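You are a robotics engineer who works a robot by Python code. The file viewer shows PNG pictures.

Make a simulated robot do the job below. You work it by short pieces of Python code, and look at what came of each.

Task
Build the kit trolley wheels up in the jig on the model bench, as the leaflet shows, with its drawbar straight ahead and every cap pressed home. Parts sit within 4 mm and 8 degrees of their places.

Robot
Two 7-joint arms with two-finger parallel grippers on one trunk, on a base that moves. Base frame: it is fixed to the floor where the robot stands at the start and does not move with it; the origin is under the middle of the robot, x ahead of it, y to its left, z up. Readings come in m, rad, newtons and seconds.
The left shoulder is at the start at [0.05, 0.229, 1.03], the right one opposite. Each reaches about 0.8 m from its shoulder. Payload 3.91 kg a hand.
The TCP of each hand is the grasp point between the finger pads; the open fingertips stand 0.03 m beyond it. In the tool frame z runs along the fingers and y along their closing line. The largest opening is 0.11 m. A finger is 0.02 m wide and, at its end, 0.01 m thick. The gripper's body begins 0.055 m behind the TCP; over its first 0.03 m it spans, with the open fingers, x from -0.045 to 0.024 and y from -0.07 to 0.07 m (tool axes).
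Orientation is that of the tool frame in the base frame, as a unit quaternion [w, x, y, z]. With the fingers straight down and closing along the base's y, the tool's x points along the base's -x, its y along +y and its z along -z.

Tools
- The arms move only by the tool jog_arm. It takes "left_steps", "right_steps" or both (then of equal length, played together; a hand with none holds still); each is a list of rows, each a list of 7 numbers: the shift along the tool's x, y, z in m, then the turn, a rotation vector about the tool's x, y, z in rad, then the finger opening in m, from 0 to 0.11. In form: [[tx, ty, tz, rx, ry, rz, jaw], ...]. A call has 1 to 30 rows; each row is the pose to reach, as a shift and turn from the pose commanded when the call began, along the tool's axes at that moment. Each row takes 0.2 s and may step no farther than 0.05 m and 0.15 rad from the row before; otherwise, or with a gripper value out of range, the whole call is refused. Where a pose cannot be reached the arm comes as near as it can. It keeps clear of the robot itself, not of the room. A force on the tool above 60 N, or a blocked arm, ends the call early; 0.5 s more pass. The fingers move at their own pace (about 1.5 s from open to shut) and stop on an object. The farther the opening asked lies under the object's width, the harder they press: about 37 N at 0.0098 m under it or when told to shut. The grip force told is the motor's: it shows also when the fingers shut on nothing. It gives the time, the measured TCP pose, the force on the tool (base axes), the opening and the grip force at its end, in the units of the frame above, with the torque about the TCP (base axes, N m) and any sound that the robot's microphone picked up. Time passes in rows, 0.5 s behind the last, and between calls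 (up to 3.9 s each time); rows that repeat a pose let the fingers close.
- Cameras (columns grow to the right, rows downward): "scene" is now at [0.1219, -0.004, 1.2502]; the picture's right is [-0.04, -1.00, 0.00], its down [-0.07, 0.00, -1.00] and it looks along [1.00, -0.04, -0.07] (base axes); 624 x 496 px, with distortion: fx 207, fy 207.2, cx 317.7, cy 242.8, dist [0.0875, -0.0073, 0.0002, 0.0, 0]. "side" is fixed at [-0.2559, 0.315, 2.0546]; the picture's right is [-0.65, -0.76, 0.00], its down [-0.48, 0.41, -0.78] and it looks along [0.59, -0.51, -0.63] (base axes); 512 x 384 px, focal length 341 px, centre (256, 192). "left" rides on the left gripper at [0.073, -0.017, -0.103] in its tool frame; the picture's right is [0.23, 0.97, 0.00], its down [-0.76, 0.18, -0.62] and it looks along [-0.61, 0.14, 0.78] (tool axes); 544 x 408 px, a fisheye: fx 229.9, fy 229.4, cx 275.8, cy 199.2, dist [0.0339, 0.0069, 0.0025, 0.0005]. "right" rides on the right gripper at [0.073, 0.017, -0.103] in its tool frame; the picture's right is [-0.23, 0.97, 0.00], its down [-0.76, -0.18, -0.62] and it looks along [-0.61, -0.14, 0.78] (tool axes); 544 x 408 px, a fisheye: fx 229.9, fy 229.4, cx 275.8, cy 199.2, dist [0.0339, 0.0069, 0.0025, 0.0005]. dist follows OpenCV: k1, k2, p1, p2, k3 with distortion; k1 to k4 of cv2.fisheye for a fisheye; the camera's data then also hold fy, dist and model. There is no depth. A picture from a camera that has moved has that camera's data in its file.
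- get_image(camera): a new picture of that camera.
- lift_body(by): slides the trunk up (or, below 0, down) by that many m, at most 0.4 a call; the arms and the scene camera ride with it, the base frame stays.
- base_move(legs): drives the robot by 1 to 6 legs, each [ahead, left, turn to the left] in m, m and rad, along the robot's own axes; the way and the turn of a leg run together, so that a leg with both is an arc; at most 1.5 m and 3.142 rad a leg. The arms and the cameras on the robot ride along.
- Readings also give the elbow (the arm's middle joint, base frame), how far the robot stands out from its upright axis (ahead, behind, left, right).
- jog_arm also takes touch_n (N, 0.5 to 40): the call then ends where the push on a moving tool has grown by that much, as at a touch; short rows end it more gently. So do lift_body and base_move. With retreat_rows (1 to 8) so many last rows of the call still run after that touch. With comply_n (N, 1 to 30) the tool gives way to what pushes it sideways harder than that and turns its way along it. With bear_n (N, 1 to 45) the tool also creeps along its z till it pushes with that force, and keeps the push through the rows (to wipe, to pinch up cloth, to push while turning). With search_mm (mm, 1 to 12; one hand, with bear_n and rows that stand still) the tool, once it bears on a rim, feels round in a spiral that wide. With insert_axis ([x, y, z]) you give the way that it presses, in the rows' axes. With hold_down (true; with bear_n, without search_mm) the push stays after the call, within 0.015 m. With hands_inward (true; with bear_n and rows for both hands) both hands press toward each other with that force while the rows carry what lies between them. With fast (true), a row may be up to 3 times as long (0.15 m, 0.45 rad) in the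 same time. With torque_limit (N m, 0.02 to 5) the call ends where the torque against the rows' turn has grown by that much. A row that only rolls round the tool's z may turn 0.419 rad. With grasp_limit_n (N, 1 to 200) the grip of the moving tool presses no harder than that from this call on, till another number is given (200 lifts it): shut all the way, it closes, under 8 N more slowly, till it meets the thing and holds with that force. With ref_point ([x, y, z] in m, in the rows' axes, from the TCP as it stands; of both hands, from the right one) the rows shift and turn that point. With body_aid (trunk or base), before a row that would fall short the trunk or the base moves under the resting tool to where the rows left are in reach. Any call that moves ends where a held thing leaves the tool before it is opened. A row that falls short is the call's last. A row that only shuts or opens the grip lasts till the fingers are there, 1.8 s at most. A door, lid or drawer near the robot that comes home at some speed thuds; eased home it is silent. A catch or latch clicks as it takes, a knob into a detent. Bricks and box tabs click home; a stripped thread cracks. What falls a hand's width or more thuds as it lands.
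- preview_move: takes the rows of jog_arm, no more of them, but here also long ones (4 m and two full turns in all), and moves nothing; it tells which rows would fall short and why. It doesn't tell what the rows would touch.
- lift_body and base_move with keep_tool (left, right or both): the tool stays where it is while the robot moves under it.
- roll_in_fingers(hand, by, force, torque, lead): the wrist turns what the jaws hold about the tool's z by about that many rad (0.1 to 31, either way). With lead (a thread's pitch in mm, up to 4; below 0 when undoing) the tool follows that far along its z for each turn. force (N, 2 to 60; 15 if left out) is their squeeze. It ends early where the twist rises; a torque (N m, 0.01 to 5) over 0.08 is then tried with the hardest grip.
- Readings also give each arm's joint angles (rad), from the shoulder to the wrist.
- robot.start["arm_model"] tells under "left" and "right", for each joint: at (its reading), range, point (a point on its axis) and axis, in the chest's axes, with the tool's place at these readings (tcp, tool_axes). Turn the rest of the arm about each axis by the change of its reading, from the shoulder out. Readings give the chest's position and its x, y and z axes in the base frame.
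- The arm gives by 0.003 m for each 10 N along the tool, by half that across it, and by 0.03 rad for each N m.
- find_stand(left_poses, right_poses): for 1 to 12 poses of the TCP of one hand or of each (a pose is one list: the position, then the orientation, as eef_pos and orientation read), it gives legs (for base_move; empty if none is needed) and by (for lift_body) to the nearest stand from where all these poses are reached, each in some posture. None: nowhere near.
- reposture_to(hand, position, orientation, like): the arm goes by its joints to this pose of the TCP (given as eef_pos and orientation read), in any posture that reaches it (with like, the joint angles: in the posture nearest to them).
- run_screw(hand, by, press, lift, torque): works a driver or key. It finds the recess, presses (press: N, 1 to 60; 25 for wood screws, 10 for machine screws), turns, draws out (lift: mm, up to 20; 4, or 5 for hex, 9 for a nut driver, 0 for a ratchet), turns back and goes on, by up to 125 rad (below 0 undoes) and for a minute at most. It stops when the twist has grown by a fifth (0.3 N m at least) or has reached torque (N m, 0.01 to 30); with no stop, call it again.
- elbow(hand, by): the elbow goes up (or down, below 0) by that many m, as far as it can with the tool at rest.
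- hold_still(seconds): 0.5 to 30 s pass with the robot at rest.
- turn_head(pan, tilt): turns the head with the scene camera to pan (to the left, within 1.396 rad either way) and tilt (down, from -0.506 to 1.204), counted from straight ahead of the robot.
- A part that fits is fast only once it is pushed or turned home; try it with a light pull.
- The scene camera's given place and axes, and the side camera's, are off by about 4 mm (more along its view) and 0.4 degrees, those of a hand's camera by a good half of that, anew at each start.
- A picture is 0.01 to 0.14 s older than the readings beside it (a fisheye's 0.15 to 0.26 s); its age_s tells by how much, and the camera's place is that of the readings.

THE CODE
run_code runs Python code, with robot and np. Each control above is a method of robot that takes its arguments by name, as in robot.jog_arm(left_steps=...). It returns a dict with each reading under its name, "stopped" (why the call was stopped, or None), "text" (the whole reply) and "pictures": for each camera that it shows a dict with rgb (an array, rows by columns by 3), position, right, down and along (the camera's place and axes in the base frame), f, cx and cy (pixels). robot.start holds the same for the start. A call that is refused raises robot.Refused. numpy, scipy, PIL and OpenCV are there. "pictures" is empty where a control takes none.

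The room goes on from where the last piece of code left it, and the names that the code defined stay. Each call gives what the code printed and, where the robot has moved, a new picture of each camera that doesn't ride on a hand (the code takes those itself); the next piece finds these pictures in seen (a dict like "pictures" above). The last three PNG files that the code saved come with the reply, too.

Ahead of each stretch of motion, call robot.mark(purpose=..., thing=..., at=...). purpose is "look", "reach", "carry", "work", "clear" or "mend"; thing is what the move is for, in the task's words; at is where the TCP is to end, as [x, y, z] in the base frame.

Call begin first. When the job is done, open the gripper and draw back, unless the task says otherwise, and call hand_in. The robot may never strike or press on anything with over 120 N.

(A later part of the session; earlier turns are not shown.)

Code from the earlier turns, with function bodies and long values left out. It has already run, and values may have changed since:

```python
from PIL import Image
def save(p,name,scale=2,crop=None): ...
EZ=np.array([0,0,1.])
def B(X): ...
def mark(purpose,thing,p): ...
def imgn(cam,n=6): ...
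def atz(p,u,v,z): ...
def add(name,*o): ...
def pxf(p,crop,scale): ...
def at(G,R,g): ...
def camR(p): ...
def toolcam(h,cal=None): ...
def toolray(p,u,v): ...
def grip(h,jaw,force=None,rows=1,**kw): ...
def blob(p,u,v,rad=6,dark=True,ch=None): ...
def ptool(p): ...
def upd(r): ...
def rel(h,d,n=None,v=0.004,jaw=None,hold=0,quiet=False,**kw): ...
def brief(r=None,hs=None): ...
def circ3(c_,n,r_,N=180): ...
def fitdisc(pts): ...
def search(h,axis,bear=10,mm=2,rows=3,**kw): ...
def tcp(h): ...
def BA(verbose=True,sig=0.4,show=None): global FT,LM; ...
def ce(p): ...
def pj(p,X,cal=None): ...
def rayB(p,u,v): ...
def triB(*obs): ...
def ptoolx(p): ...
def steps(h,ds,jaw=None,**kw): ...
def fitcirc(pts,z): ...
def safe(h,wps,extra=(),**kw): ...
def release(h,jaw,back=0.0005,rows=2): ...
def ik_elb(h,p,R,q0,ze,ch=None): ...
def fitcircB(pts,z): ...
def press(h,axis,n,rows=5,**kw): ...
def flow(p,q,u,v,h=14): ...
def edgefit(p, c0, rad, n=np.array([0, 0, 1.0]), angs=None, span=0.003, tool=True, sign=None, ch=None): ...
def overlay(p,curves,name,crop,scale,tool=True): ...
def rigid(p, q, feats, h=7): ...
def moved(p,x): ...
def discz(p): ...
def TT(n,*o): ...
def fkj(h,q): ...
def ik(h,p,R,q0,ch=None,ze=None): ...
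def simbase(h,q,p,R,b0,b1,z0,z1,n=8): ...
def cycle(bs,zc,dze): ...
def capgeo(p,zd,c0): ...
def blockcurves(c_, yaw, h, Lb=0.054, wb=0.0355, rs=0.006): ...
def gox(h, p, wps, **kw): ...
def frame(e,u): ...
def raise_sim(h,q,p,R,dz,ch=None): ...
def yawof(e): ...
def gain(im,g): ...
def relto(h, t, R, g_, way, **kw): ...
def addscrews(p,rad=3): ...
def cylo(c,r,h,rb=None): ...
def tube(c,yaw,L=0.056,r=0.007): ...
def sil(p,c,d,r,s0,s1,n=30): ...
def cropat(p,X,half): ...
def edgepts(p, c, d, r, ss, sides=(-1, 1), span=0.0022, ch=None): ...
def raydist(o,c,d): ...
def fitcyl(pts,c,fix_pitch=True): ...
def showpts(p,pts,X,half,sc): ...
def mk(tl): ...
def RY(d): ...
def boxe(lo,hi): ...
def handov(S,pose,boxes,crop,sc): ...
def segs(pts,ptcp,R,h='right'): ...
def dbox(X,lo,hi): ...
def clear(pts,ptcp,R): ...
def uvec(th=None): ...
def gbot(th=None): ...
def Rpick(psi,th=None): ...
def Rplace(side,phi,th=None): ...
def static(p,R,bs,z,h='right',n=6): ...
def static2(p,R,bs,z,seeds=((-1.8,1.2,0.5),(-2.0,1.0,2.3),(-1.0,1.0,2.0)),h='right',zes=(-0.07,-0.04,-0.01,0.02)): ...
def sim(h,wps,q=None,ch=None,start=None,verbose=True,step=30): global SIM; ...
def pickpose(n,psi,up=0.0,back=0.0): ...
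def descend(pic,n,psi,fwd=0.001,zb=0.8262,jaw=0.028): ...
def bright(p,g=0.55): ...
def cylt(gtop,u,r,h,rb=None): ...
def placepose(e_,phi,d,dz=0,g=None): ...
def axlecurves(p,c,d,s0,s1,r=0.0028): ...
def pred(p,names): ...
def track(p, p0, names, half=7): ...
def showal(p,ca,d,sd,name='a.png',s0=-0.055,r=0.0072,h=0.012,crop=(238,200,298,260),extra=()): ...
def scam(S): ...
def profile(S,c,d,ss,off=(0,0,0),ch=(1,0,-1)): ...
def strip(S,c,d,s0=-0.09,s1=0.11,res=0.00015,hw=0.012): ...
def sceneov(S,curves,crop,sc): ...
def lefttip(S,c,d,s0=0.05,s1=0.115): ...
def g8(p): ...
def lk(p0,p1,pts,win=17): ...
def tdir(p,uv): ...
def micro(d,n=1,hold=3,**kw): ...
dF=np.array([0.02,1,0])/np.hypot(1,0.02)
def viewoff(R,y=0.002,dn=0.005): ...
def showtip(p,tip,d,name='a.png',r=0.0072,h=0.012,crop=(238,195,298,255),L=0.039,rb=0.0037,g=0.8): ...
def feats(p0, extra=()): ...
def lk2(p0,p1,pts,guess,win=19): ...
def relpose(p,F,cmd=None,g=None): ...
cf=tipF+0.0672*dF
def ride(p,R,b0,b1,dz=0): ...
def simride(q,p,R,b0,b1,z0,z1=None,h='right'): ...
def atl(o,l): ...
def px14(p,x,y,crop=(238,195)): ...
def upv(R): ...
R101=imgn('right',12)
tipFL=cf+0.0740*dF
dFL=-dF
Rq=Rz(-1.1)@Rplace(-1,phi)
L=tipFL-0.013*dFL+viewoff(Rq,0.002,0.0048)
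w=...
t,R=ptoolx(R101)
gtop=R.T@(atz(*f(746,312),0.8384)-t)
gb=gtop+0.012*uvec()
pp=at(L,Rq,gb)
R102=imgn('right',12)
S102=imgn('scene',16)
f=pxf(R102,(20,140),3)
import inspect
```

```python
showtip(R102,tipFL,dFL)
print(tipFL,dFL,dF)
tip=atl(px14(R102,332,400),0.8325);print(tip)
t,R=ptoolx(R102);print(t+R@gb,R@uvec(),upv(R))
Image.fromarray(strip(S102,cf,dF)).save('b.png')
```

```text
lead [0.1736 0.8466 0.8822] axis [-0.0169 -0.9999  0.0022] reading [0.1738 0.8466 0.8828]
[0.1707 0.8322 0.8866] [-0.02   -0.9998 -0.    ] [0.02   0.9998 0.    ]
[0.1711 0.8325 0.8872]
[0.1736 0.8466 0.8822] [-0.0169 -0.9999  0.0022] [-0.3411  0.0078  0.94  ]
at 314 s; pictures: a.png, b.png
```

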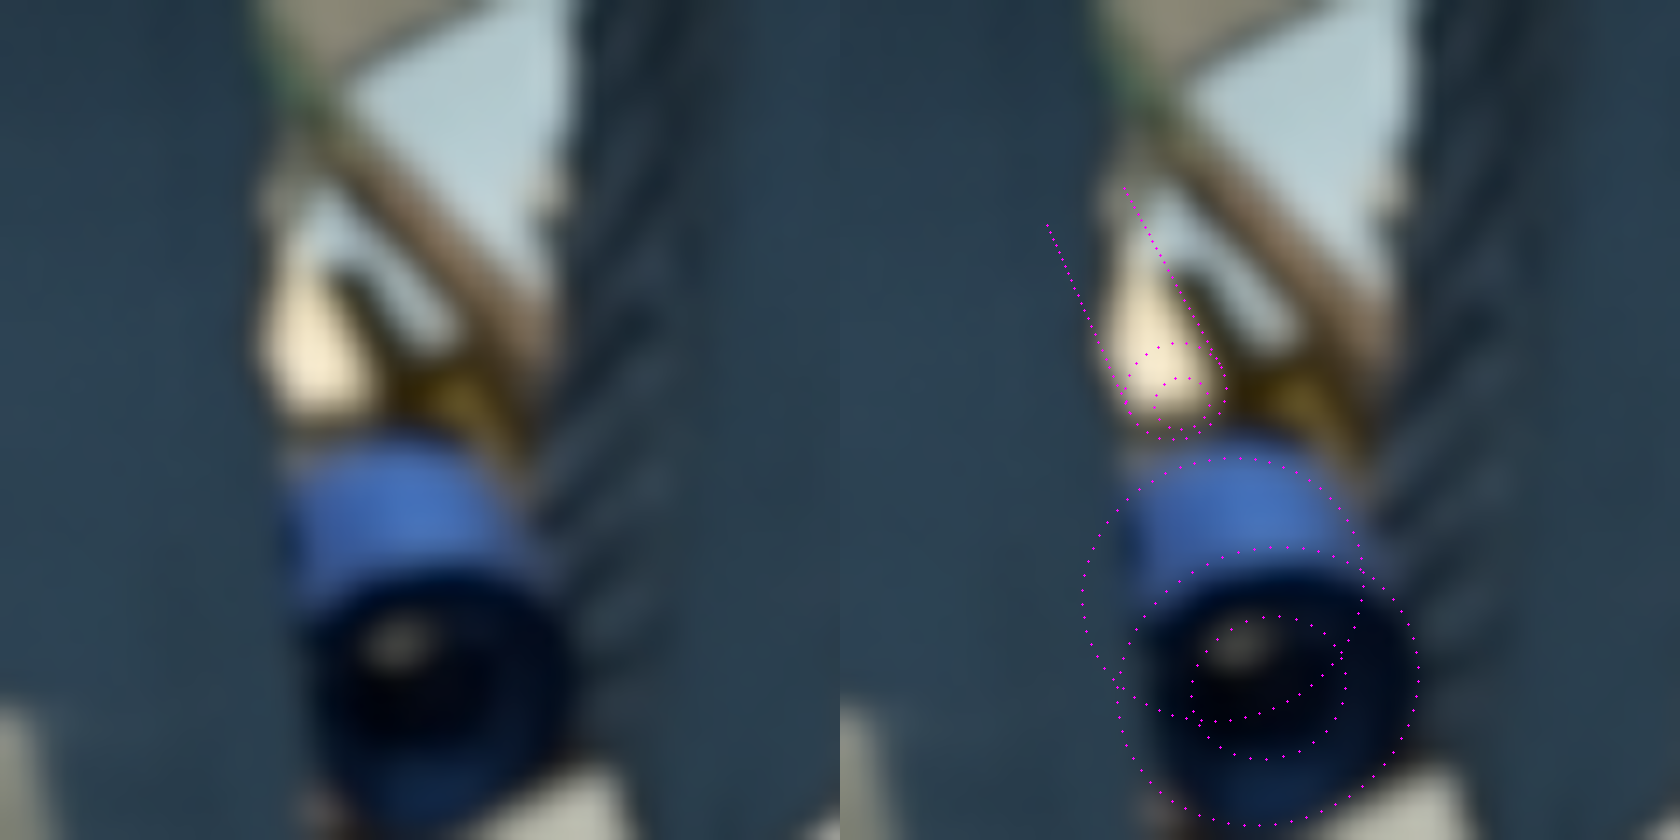

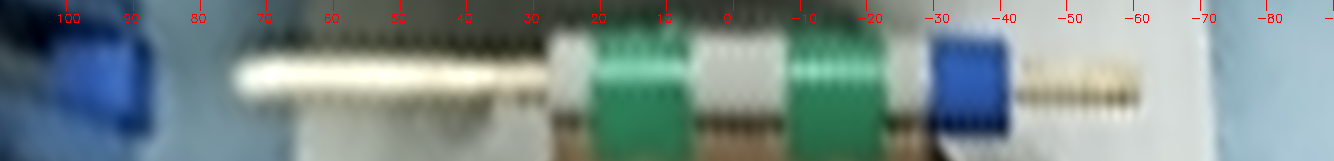

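```python
t,R=ptoolx(R102);lead=t+R@gb
aim=tip-0.0008*upv(R)+0.002*dF
d=aim-lead;print(d)
mark('carry','spacer',at(np.array([0.1698,0.7855,0.8866]),R,gb))
lat=d-(d@dF)*dF;ax=(d@dF)*dF
steps('right',[lat*min(1,k/3)+ax*k/4 for k in range(1,5)]+[d]*4)
R103=imgn('right',12);S103=imgn('scene',8)
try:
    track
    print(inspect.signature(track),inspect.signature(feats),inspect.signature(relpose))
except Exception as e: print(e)
print('reading lead',R103['tcp'][0]+R103['tcp'][1]@gb,'delta',R103['tcp'][0]+R103['tcp'][1]@gb-(R102['tcp'][0]+R102['tcp'][1]@gb))
Image.fromarray(np.hstack([overlay(bright(R103,0.8),[],None,(238,195,298,255),14),overlay(bright(R103,0.5),[],None,(238,195,298,255),14)])).save('a.png')
Image.fromarray(strip(S103,cf,dF)).save('b.png')
```

```text
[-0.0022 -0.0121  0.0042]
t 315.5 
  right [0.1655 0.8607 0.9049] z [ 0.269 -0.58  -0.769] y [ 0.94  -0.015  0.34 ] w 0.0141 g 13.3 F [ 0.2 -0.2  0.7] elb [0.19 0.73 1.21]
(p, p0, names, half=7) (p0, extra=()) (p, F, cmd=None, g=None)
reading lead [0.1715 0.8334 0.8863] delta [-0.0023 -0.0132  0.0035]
at 316 s; pictures: scene, side, a.png, b.png
```

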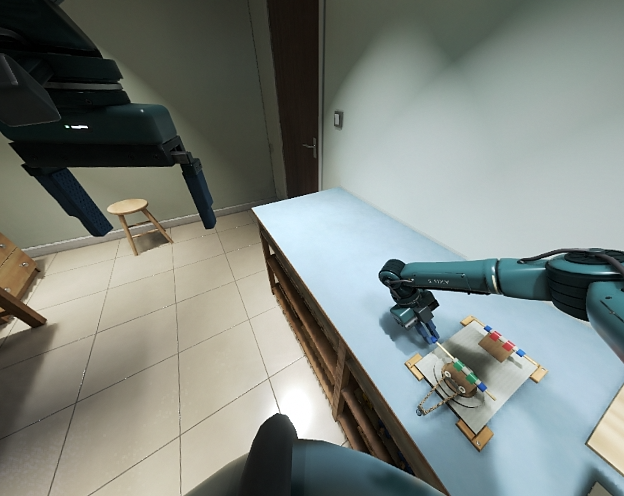

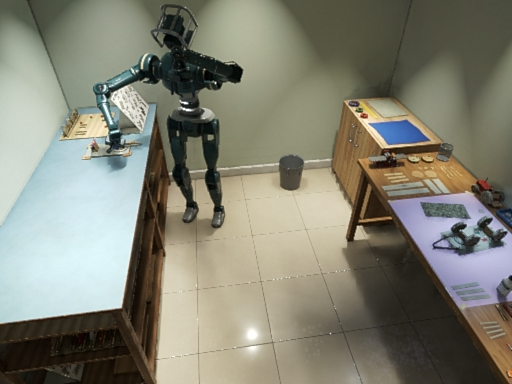

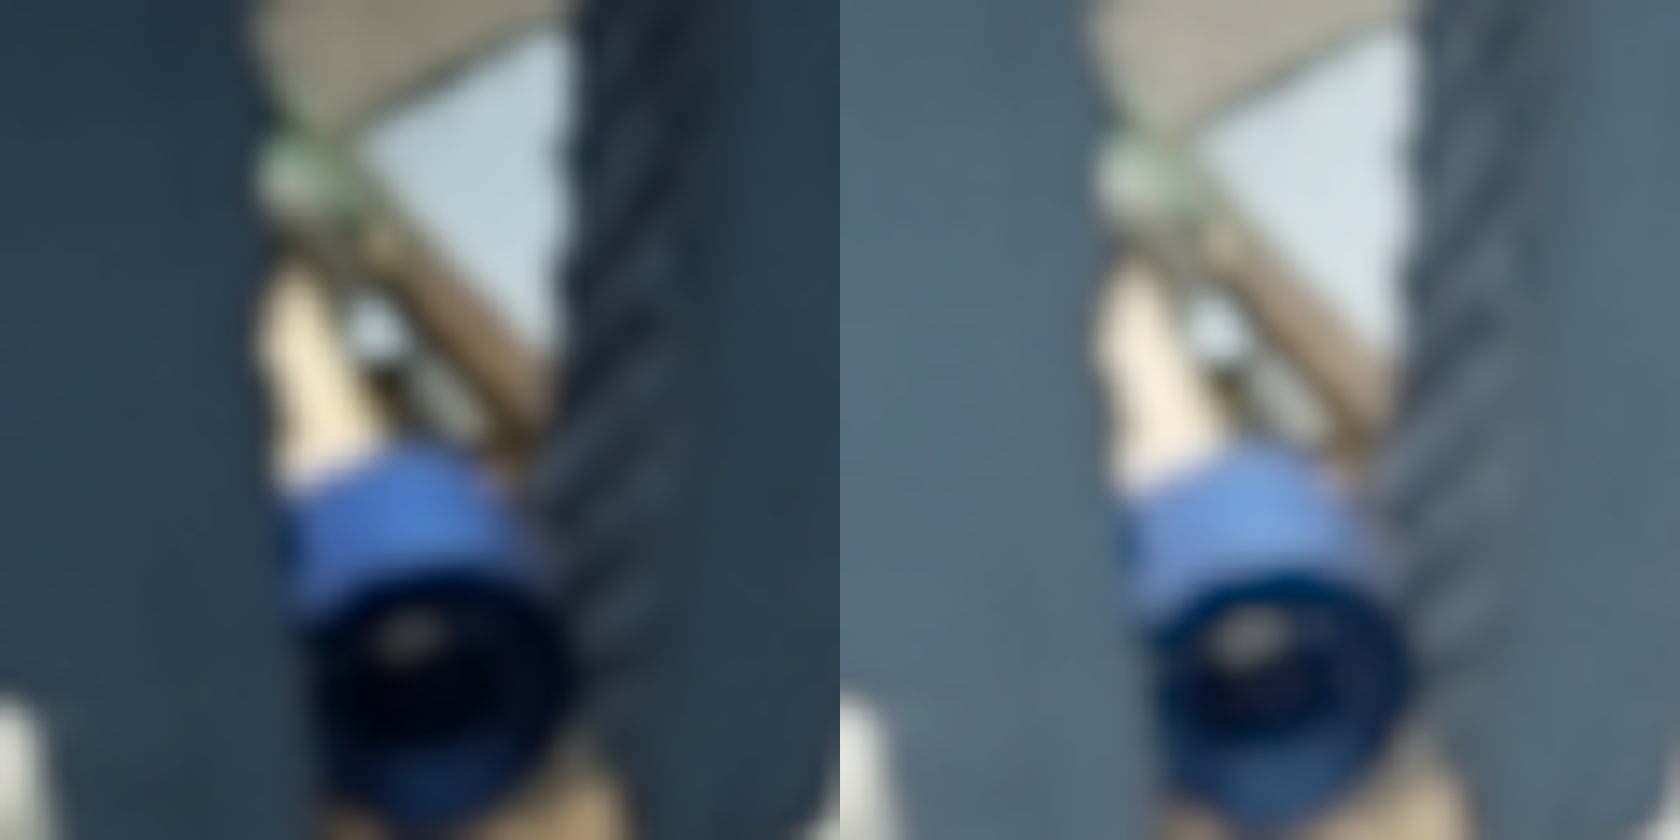

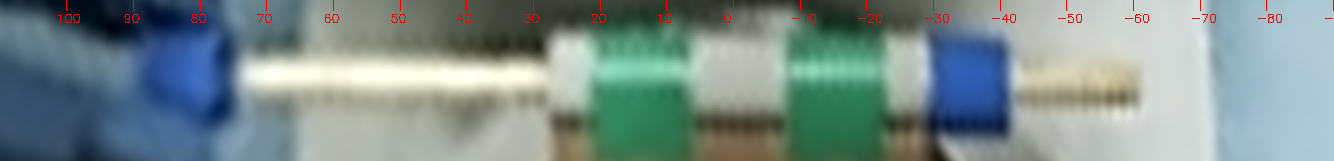

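```python
F=feats(R102)
try:
    out=relpose(R103,F,d,gb);print(out)
except Exception as e: print('err',e)
print('aim',aim)
```

```text
2 13 lead [171.98 833.56 886.17] moved [ -1.58 -13.06   3.93] read [ -2.3 -13.2   3.5] rot [-1.7 -0.9 -0.4] med 0.14
[0.172  0.8336 0.8862]
aim [0.1714 0.8345 0.8864]
at 316 s; pictures: none, as the robot has not moved
```

```python
e=0.0001*upv(R)
steps('right',[e-dF*0.001*k for k in range(1,9)]+[e-dF*0.008]*2,touch_n=4)
R104=imgn('right',12);S104=imgn('scene',8)
Image.fromarray(np.hstack([overlay(bright(R104,0.8),[],None,(238,195,298,255),14),overlay(bright(R104,0.5),[],None,(238,195,298,255),14)])).save('a.png')
Image.fromarray(np.vstack([strip(S103,cf,dF),strip(S104,cf,dF)])).save('b.png')
relpose(R104,F,d+e-0.008*dF,gb)
```

```text
t 317.7 
  right [0.1658 0.8541 0.9055] z [ 0.269 -0.58  -0.769] y [ 0.94  -0.016  0.341] w 0.0141 g 12.8 F [ 0.1  0.2 -0.4] elb [0.19 0.72 1.21]
1 12 lead [172.2  826.32 886.35] moved [ -1.36 -20.29   4.11] read [ -2.  -19.8   4. ] rot [ 1.9  1.2 -3.1] med 0.23
at 318 s; pictures: scene, side, a.png, b.png
```

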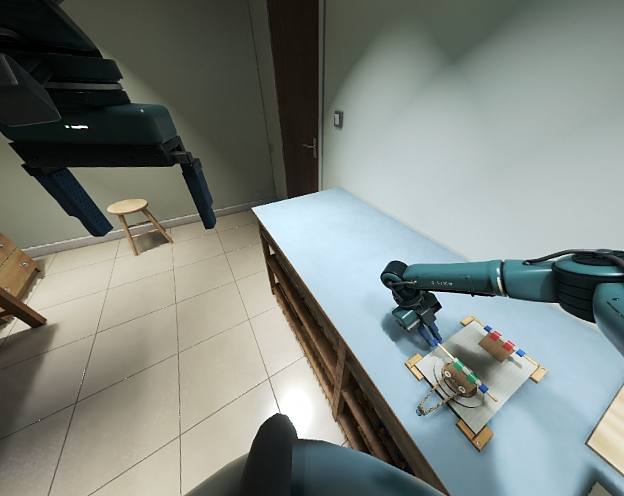

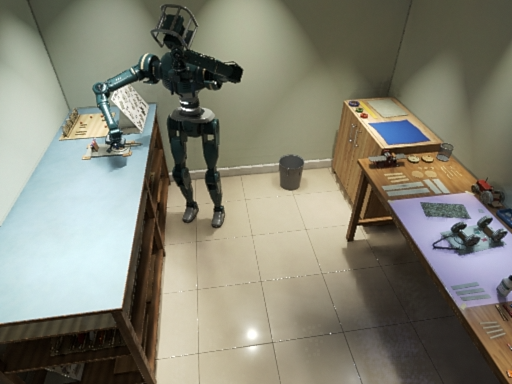

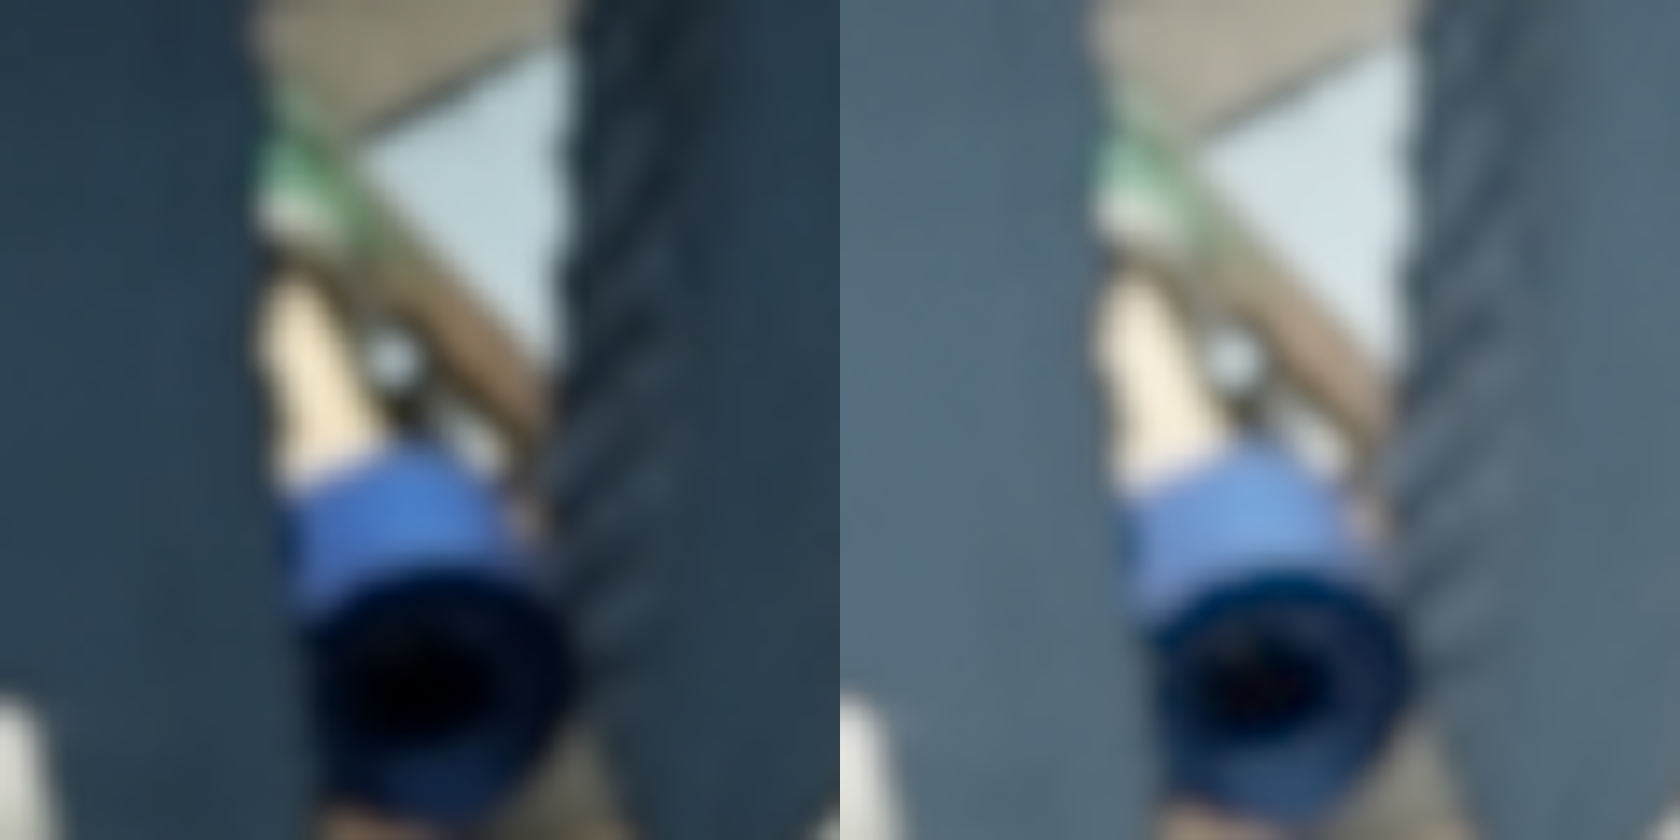

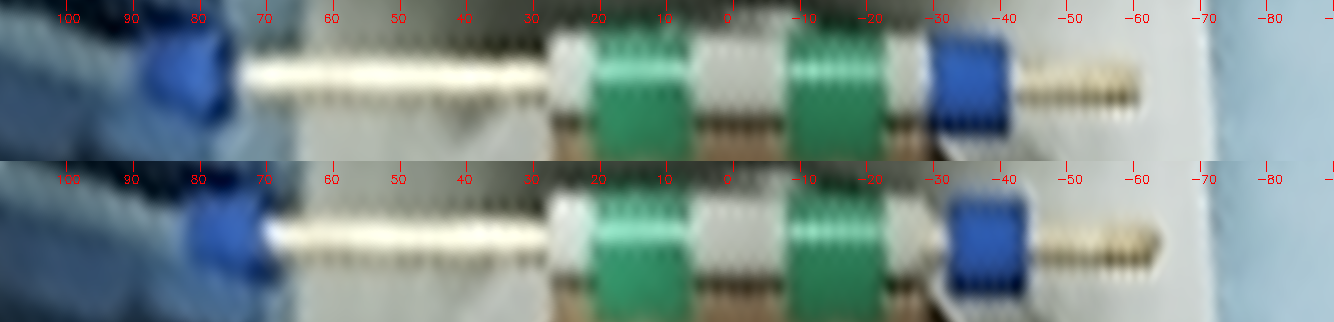

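```python
def strip2(S,c,d,s0,s1,res=0.00004,hw=0.011):
    return strip(S,c,d,s0,s1,res,hw)
a=np.vstack([strip2(S103,cf,dF,0.04,0.1),strip2(S104,cf,dF,0.04,0.1)])
Image.fromarray(a).save('b.png')
def big(p,g,crop=(252,218,284,254),s=24): return overlay(bright(p,g),[],None,crop,s)
Image.fromarray(np.hstack([big(R103,0.45),big(R104,0.45)])).save('a.png')
print(B(scam(S104)['position']))
```

```text
[-0.2527  0.7366  1.4476]
at 318 s; pictures: b.png, a.png
```

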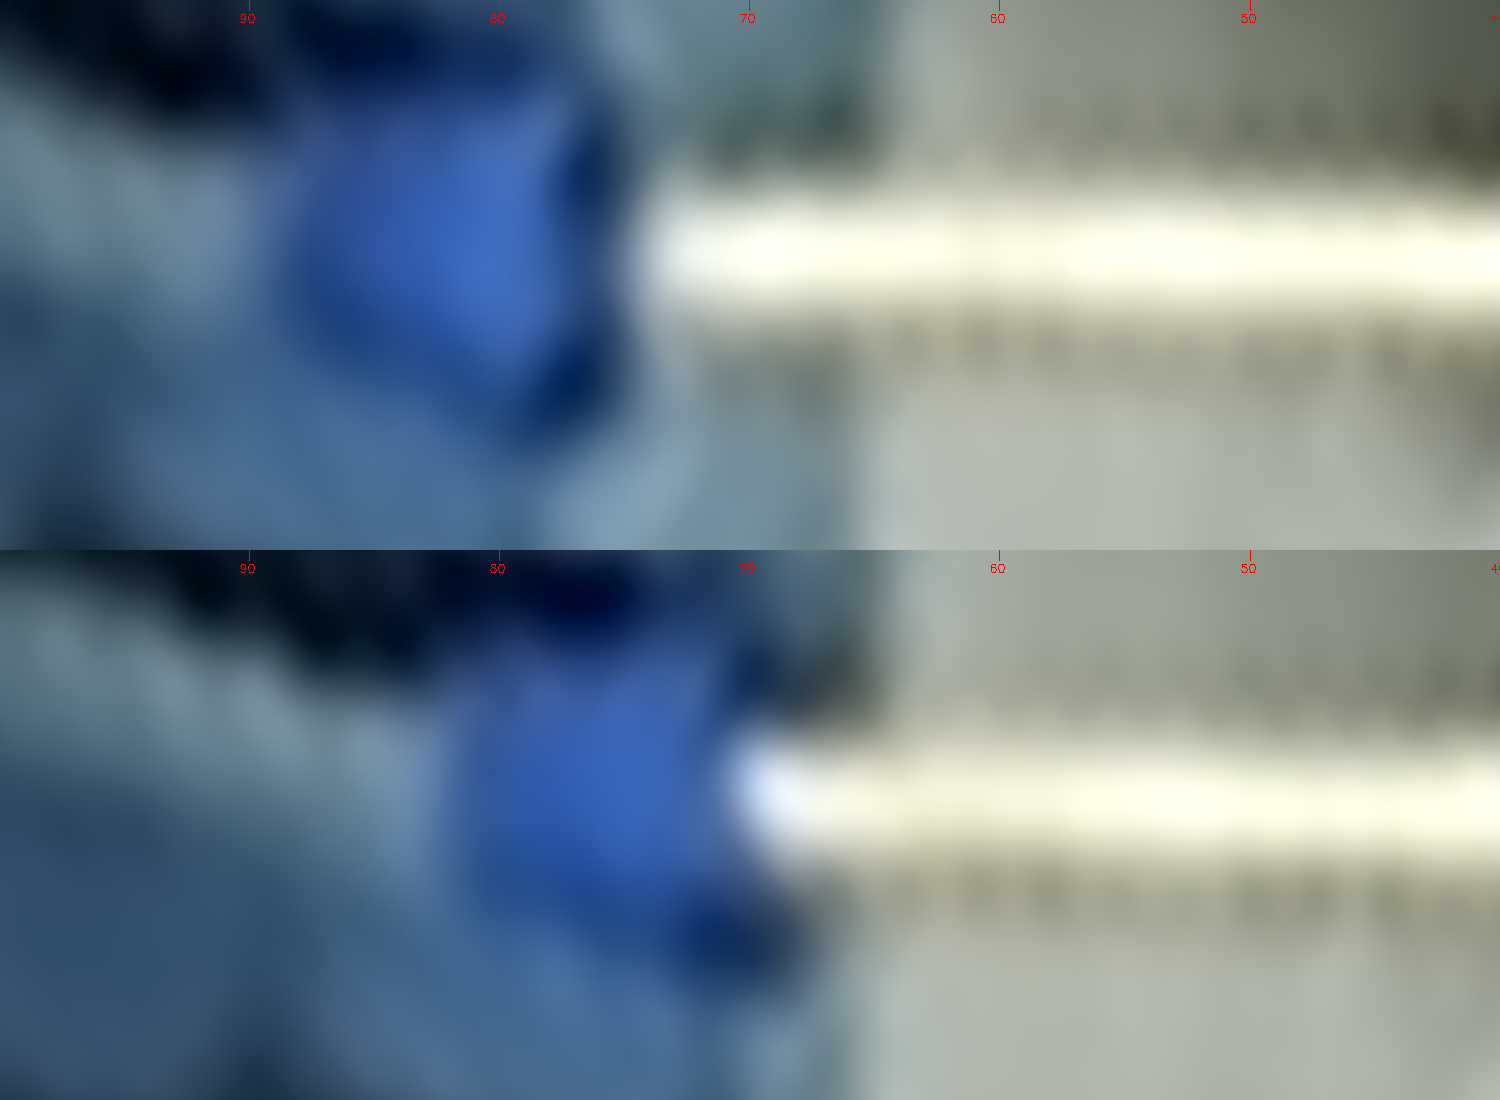

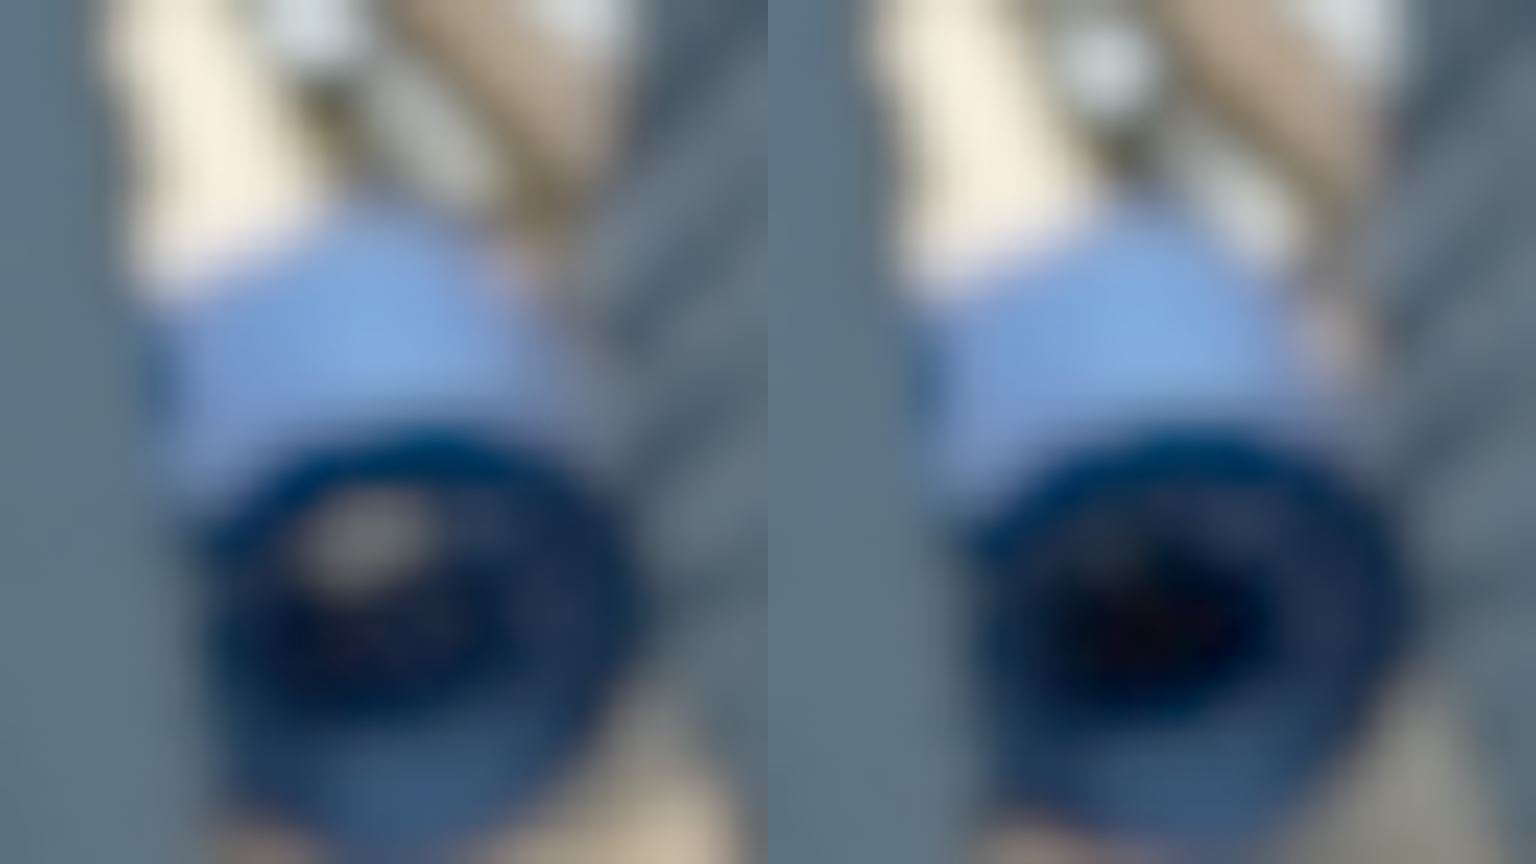

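```python
e=-0.0007*R[:,1]-0.0003*upv(R)
steps('right',[e,e]+[e-dF*0.001*k for k in range(1,4)]+[e-dF*0.003]*3)
R105=imgn('right',12);S105=imgn('scene',8)
Image.fromarray(np.hstack([big(R104,0.45),big(R105,0.45)])).save('a.png')
Image.fromarray(np.vstack([strip(S104,cf,dF),strip(S105,cf,dF)])).save('b.png')
relpose(R105,F,d+e-0.011*dF,gb)
```

```text
t 319.4 
  right [0.1658 0.8518 0.9032] z [ 0.269 -0.579 -0.77 ] y [ 0.94  -0.017  0.34 ] w 0.0141 g 13.3 F [-0.5 -0.2  0.2] elb [0.19 0.72 1.21]
1 11 lead [171.82 823.7  885.1 ] moved [ -1.73 -22.91   2.86] read [ -2.  -22.1   1.8] rot [ 2.1 -1.7 -0.6] med 0.2
at 319 s; pictures: scene, side, a.png, b.png
```

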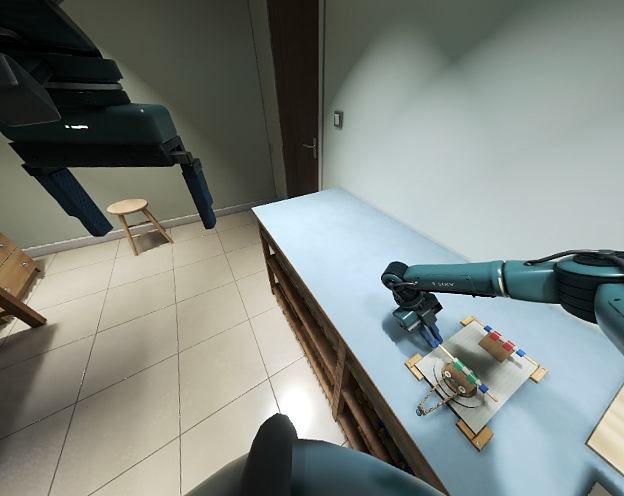

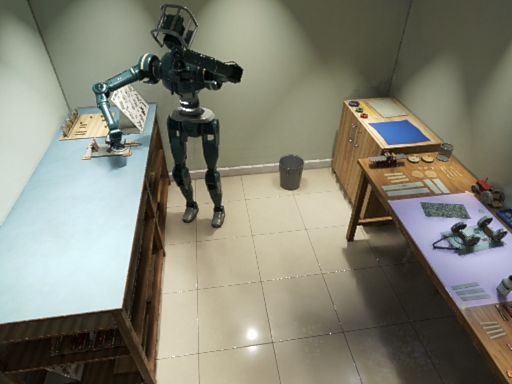

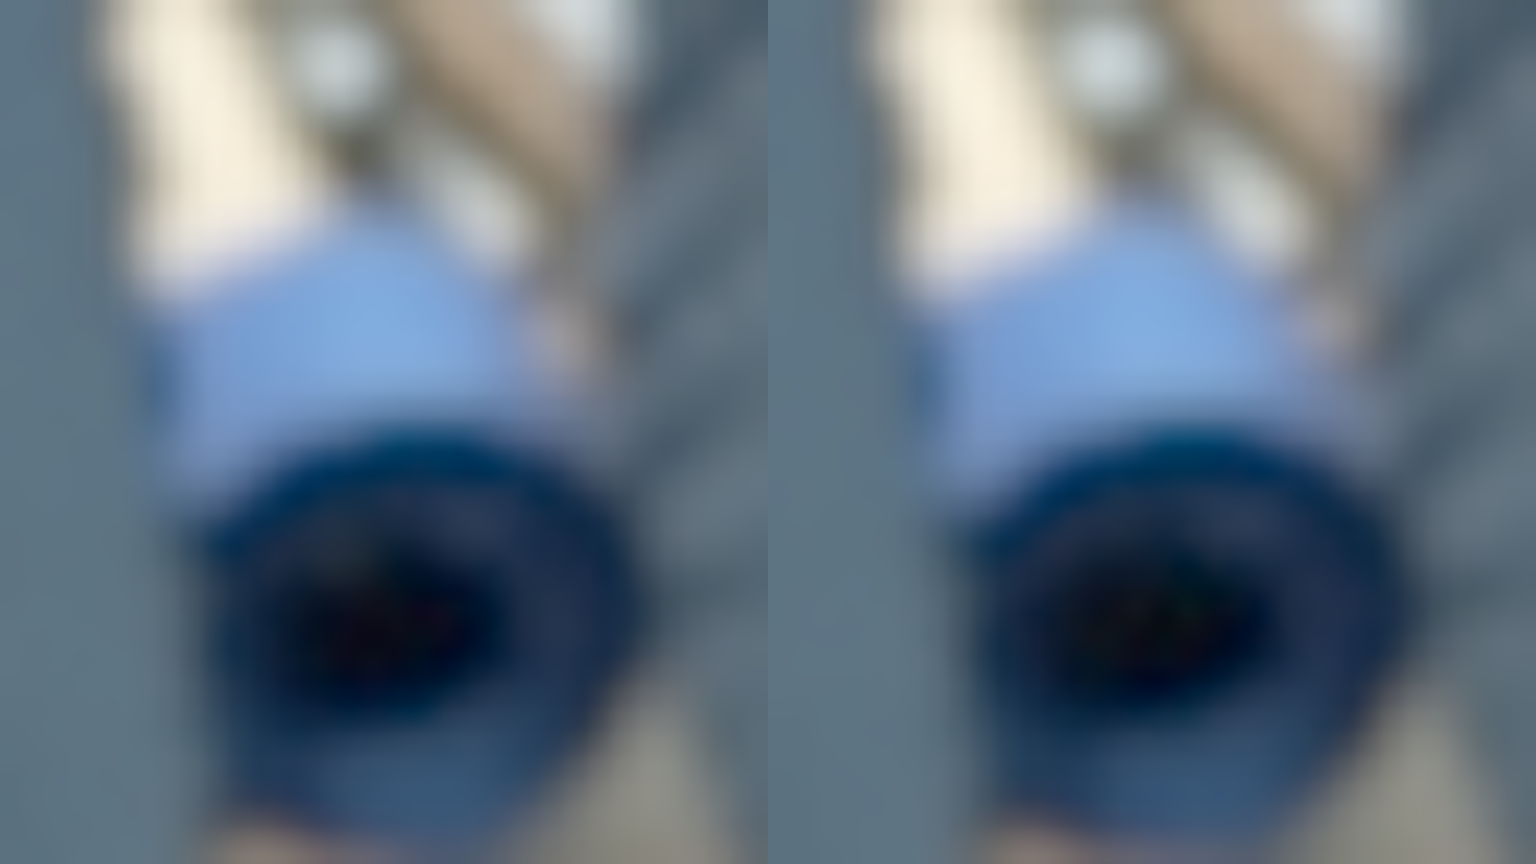

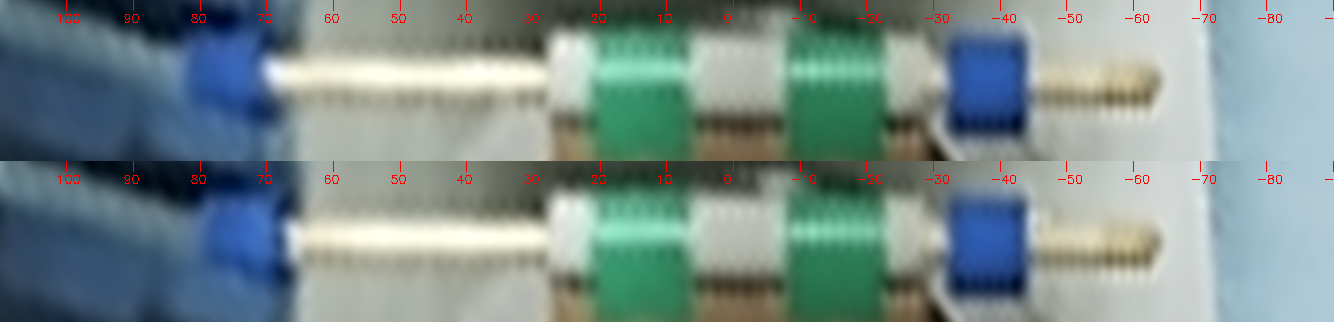

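```python
steps('right',[-dF*0.002*k+0.0003*EZ*min(1,k/4) for k in range(1,10)]+[-dF*0.018+0.0003*EZ],touch_n=3)
S106=imgn('scene',8)
Image.fromarray(np.vstack([strip(S105,cf,dF),strip(S106,cf,dF)])).save('b.png')
```

```text
t 321.7 
  right [0.1664 0.8311 0.9054] z [ 0.269 -0.579 -0.77 ] y [ 0.94  -0.016  0.34 ] w 0.0141 g 12.6 F [ 0.1  1.3 -0.5] elb [0.2  0.7  1.22]
at 322 s; pictures: scene, side, b.png
```

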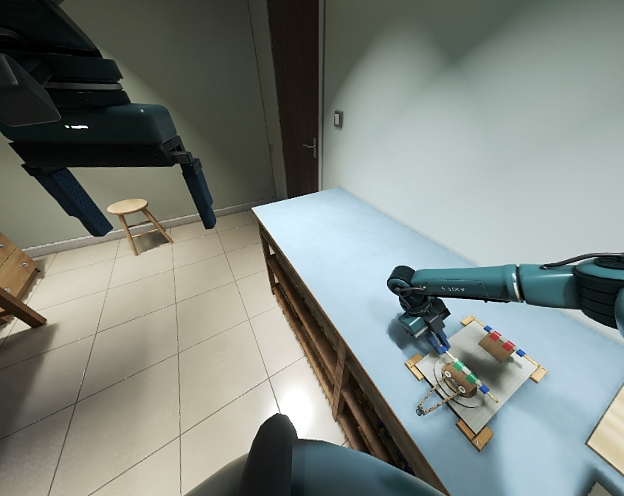

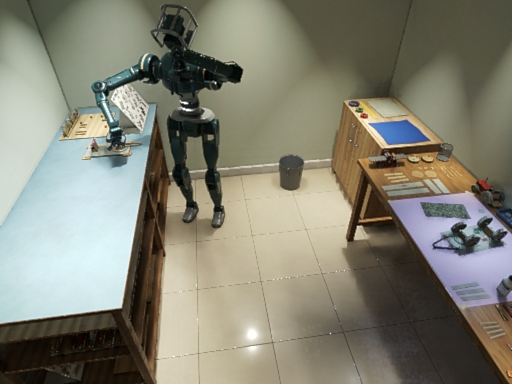

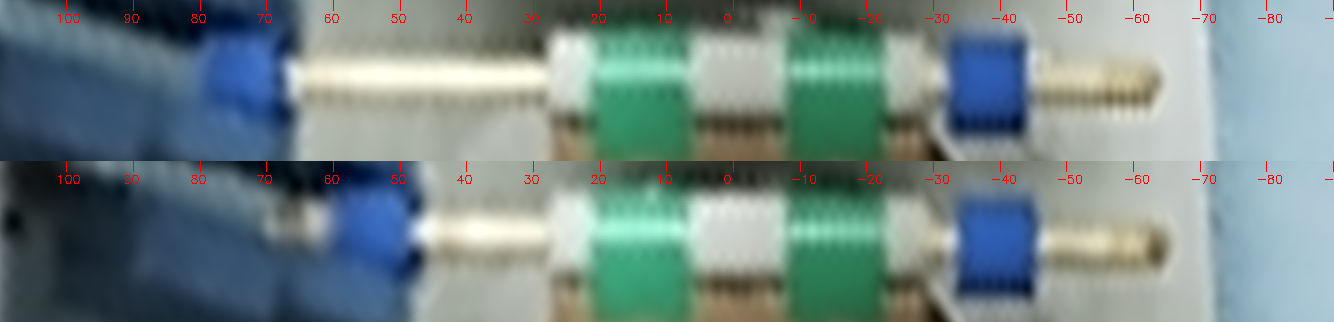

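```python
c=np.array([-0.0004,0,-0.0003])
steps('right',[-dF*0.0018*k+c*min(1,k/2) for k in range(1,6)]+[-dF*0.009+c],touch_n=3)
S107=imgn('scene',8)
Image.fromarray(np.vstack([strip(S106,cf,dF),strip(S107,cf,dF)])).save('b.png')
```

```text
t 323.1 
  right [0.1653 0.8238 0.906 ] z [ 0.269 -0.579 -0.769] y [ 0.94  -0.016  0.341] w 0.0141 g 12.8 F [ 0.3 -0.7 -0.2] elb [0.2  0.7  1.22]
at 323 s; pictures: scene, side, b.png
```

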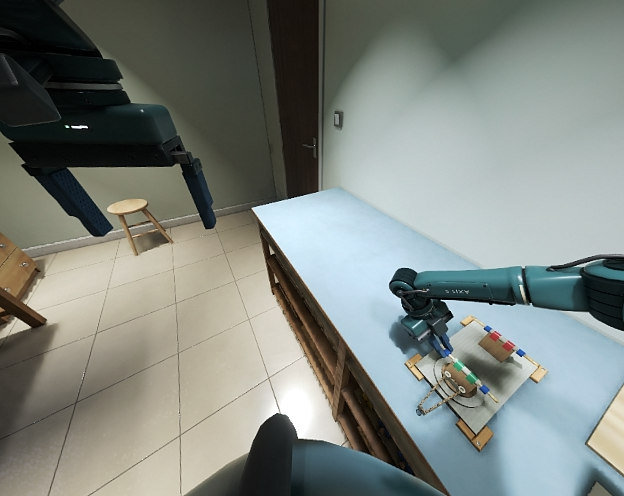

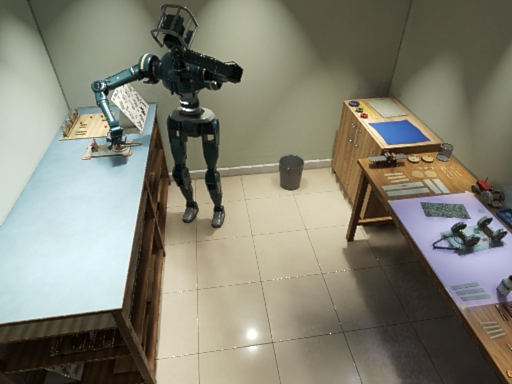

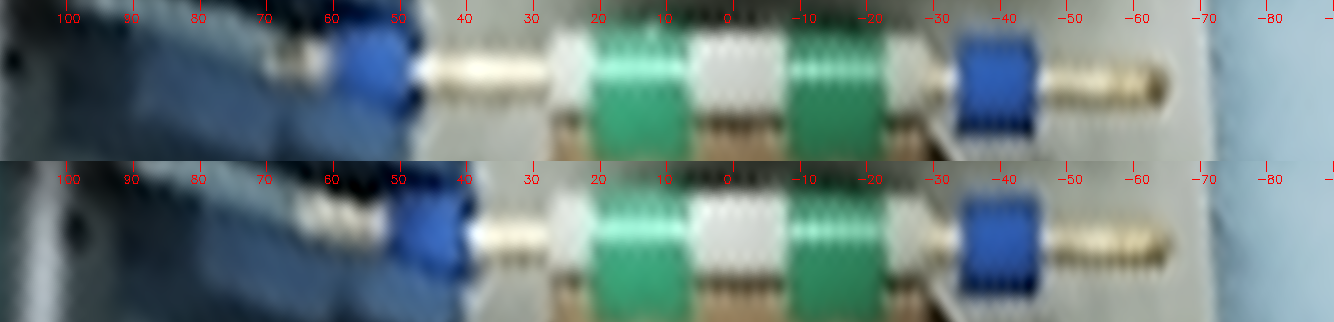

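```python
steps('right',[-dF*0.0101*k/6 for k in range(1,7)]+[-dF*0.0101]*2,touch_n=3)
S108=imgn('scene',8);R108=imgn('right',8)
Image.fromarray(np.vstack([strip(S107,cf,dF),strip(S108,cf,dF)])).save('b.png')
save(R108['sh'][::-1,::-1],'a.png',3,(20,140,524,408))
```

```text
t 324.9 
  right [0.1639 0.8132 0.9051] z [ 0.269 -0.579 -0.769] y [ 0.94  -0.015  0.341] w 0.0141 g 12.8 F [-0.7  0.   0. ] elb [0.21 0.69 1.22]
at 325 s; pictures: scene, side, b.png, a.png
```

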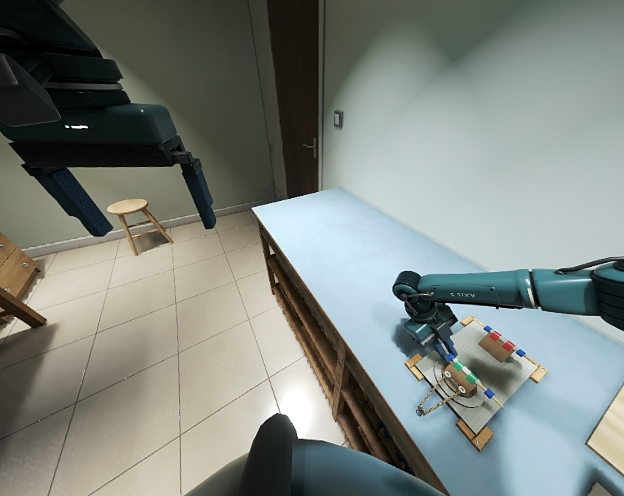

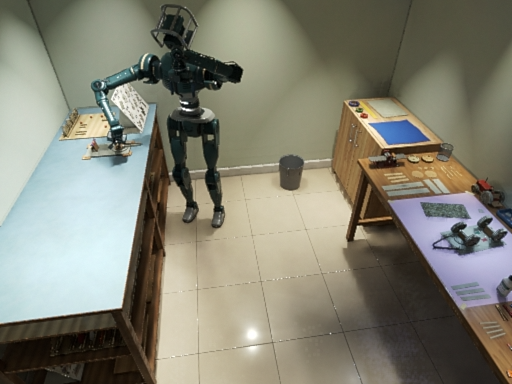

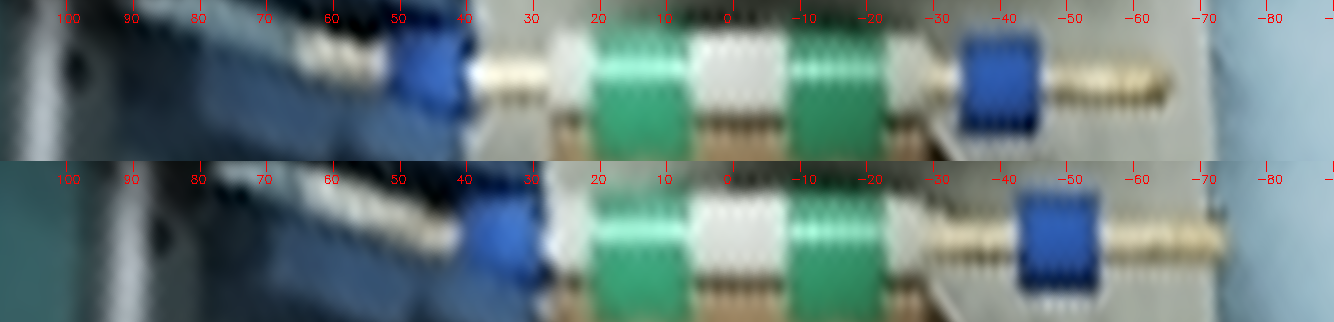

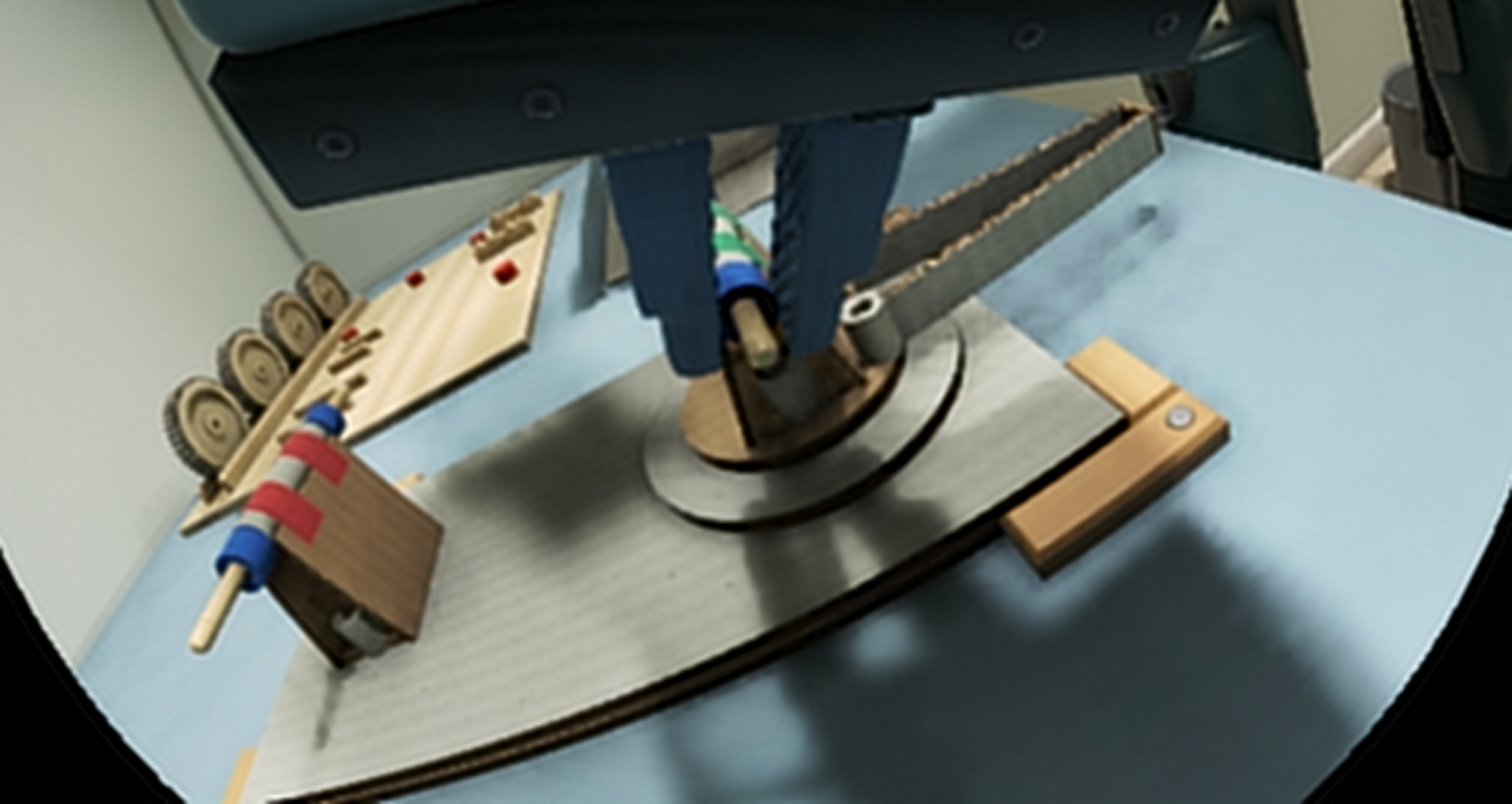

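```python
mark('mend','front axle',tcp('right')[0]+0.0055*dF)
c=np.array([-0.0004,0,0])
steps('right',[c]+[c+dF*0.0058*k/4 for k in range(1,5)]+[c+dF*0.0058]*2)
S109=imgn('scene',8)
Image.fromarray(np.vstack([strip(S108,cf,dF),strip(S109,cf,dF)])).save('b.png')
```

```text
t 326.4 
  right [0.1641 0.8186 0.9054] z [ 0.269 -0.579 -0.77 ] y [ 0.94  -0.015  0.341] w 0.0141 g 13.1 F [-0.5 -0.5 -0.1] elb [0.2  0.7  1.22]
at 326 s; pictures: scene, side, b.png
```

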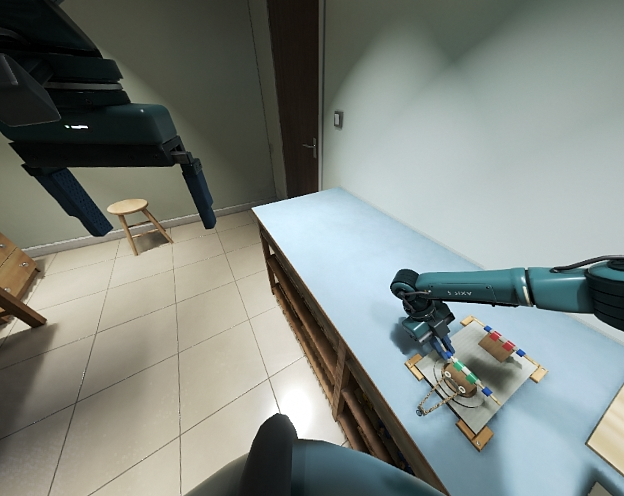

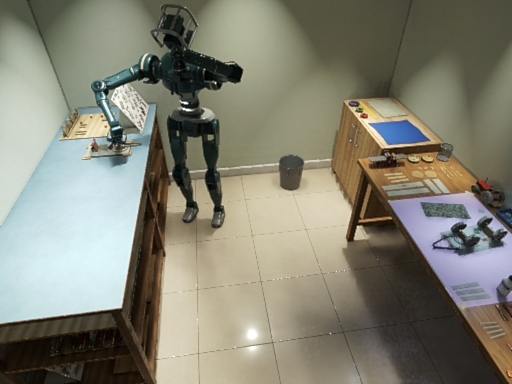

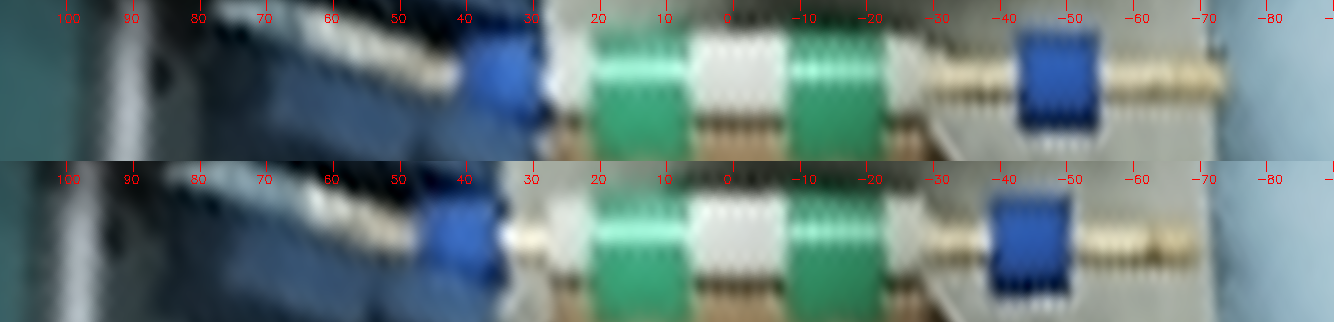

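```python
mark('carry','spacer',tcp('right')[0]-0.0057*dF)
c=np.array([0.0012,0,-0.0002])
steps('right',[c,c]+[c-dF*0.0056*k/4 for k in range(1,5)]+[c-dF*0.0056]*2)
S110=imgn('scene',8)
Image.fromarray(np.vstack([strip(S109,cf,dF),strip(S110,cf,dF)])).save('b.png')
```

```text
t 328.1 
  right [0.1655 0.8138 0.9046] z [ 0.27  -0.578 -0.77 ] y [ 0.94  -0.015  0.34 ] w 0.0141 g 13.2 F [ 0.5  0.7 -0.5] elb [0.2  0.69 1.22]
at 328 s; pictures: scene, side, b.png
```

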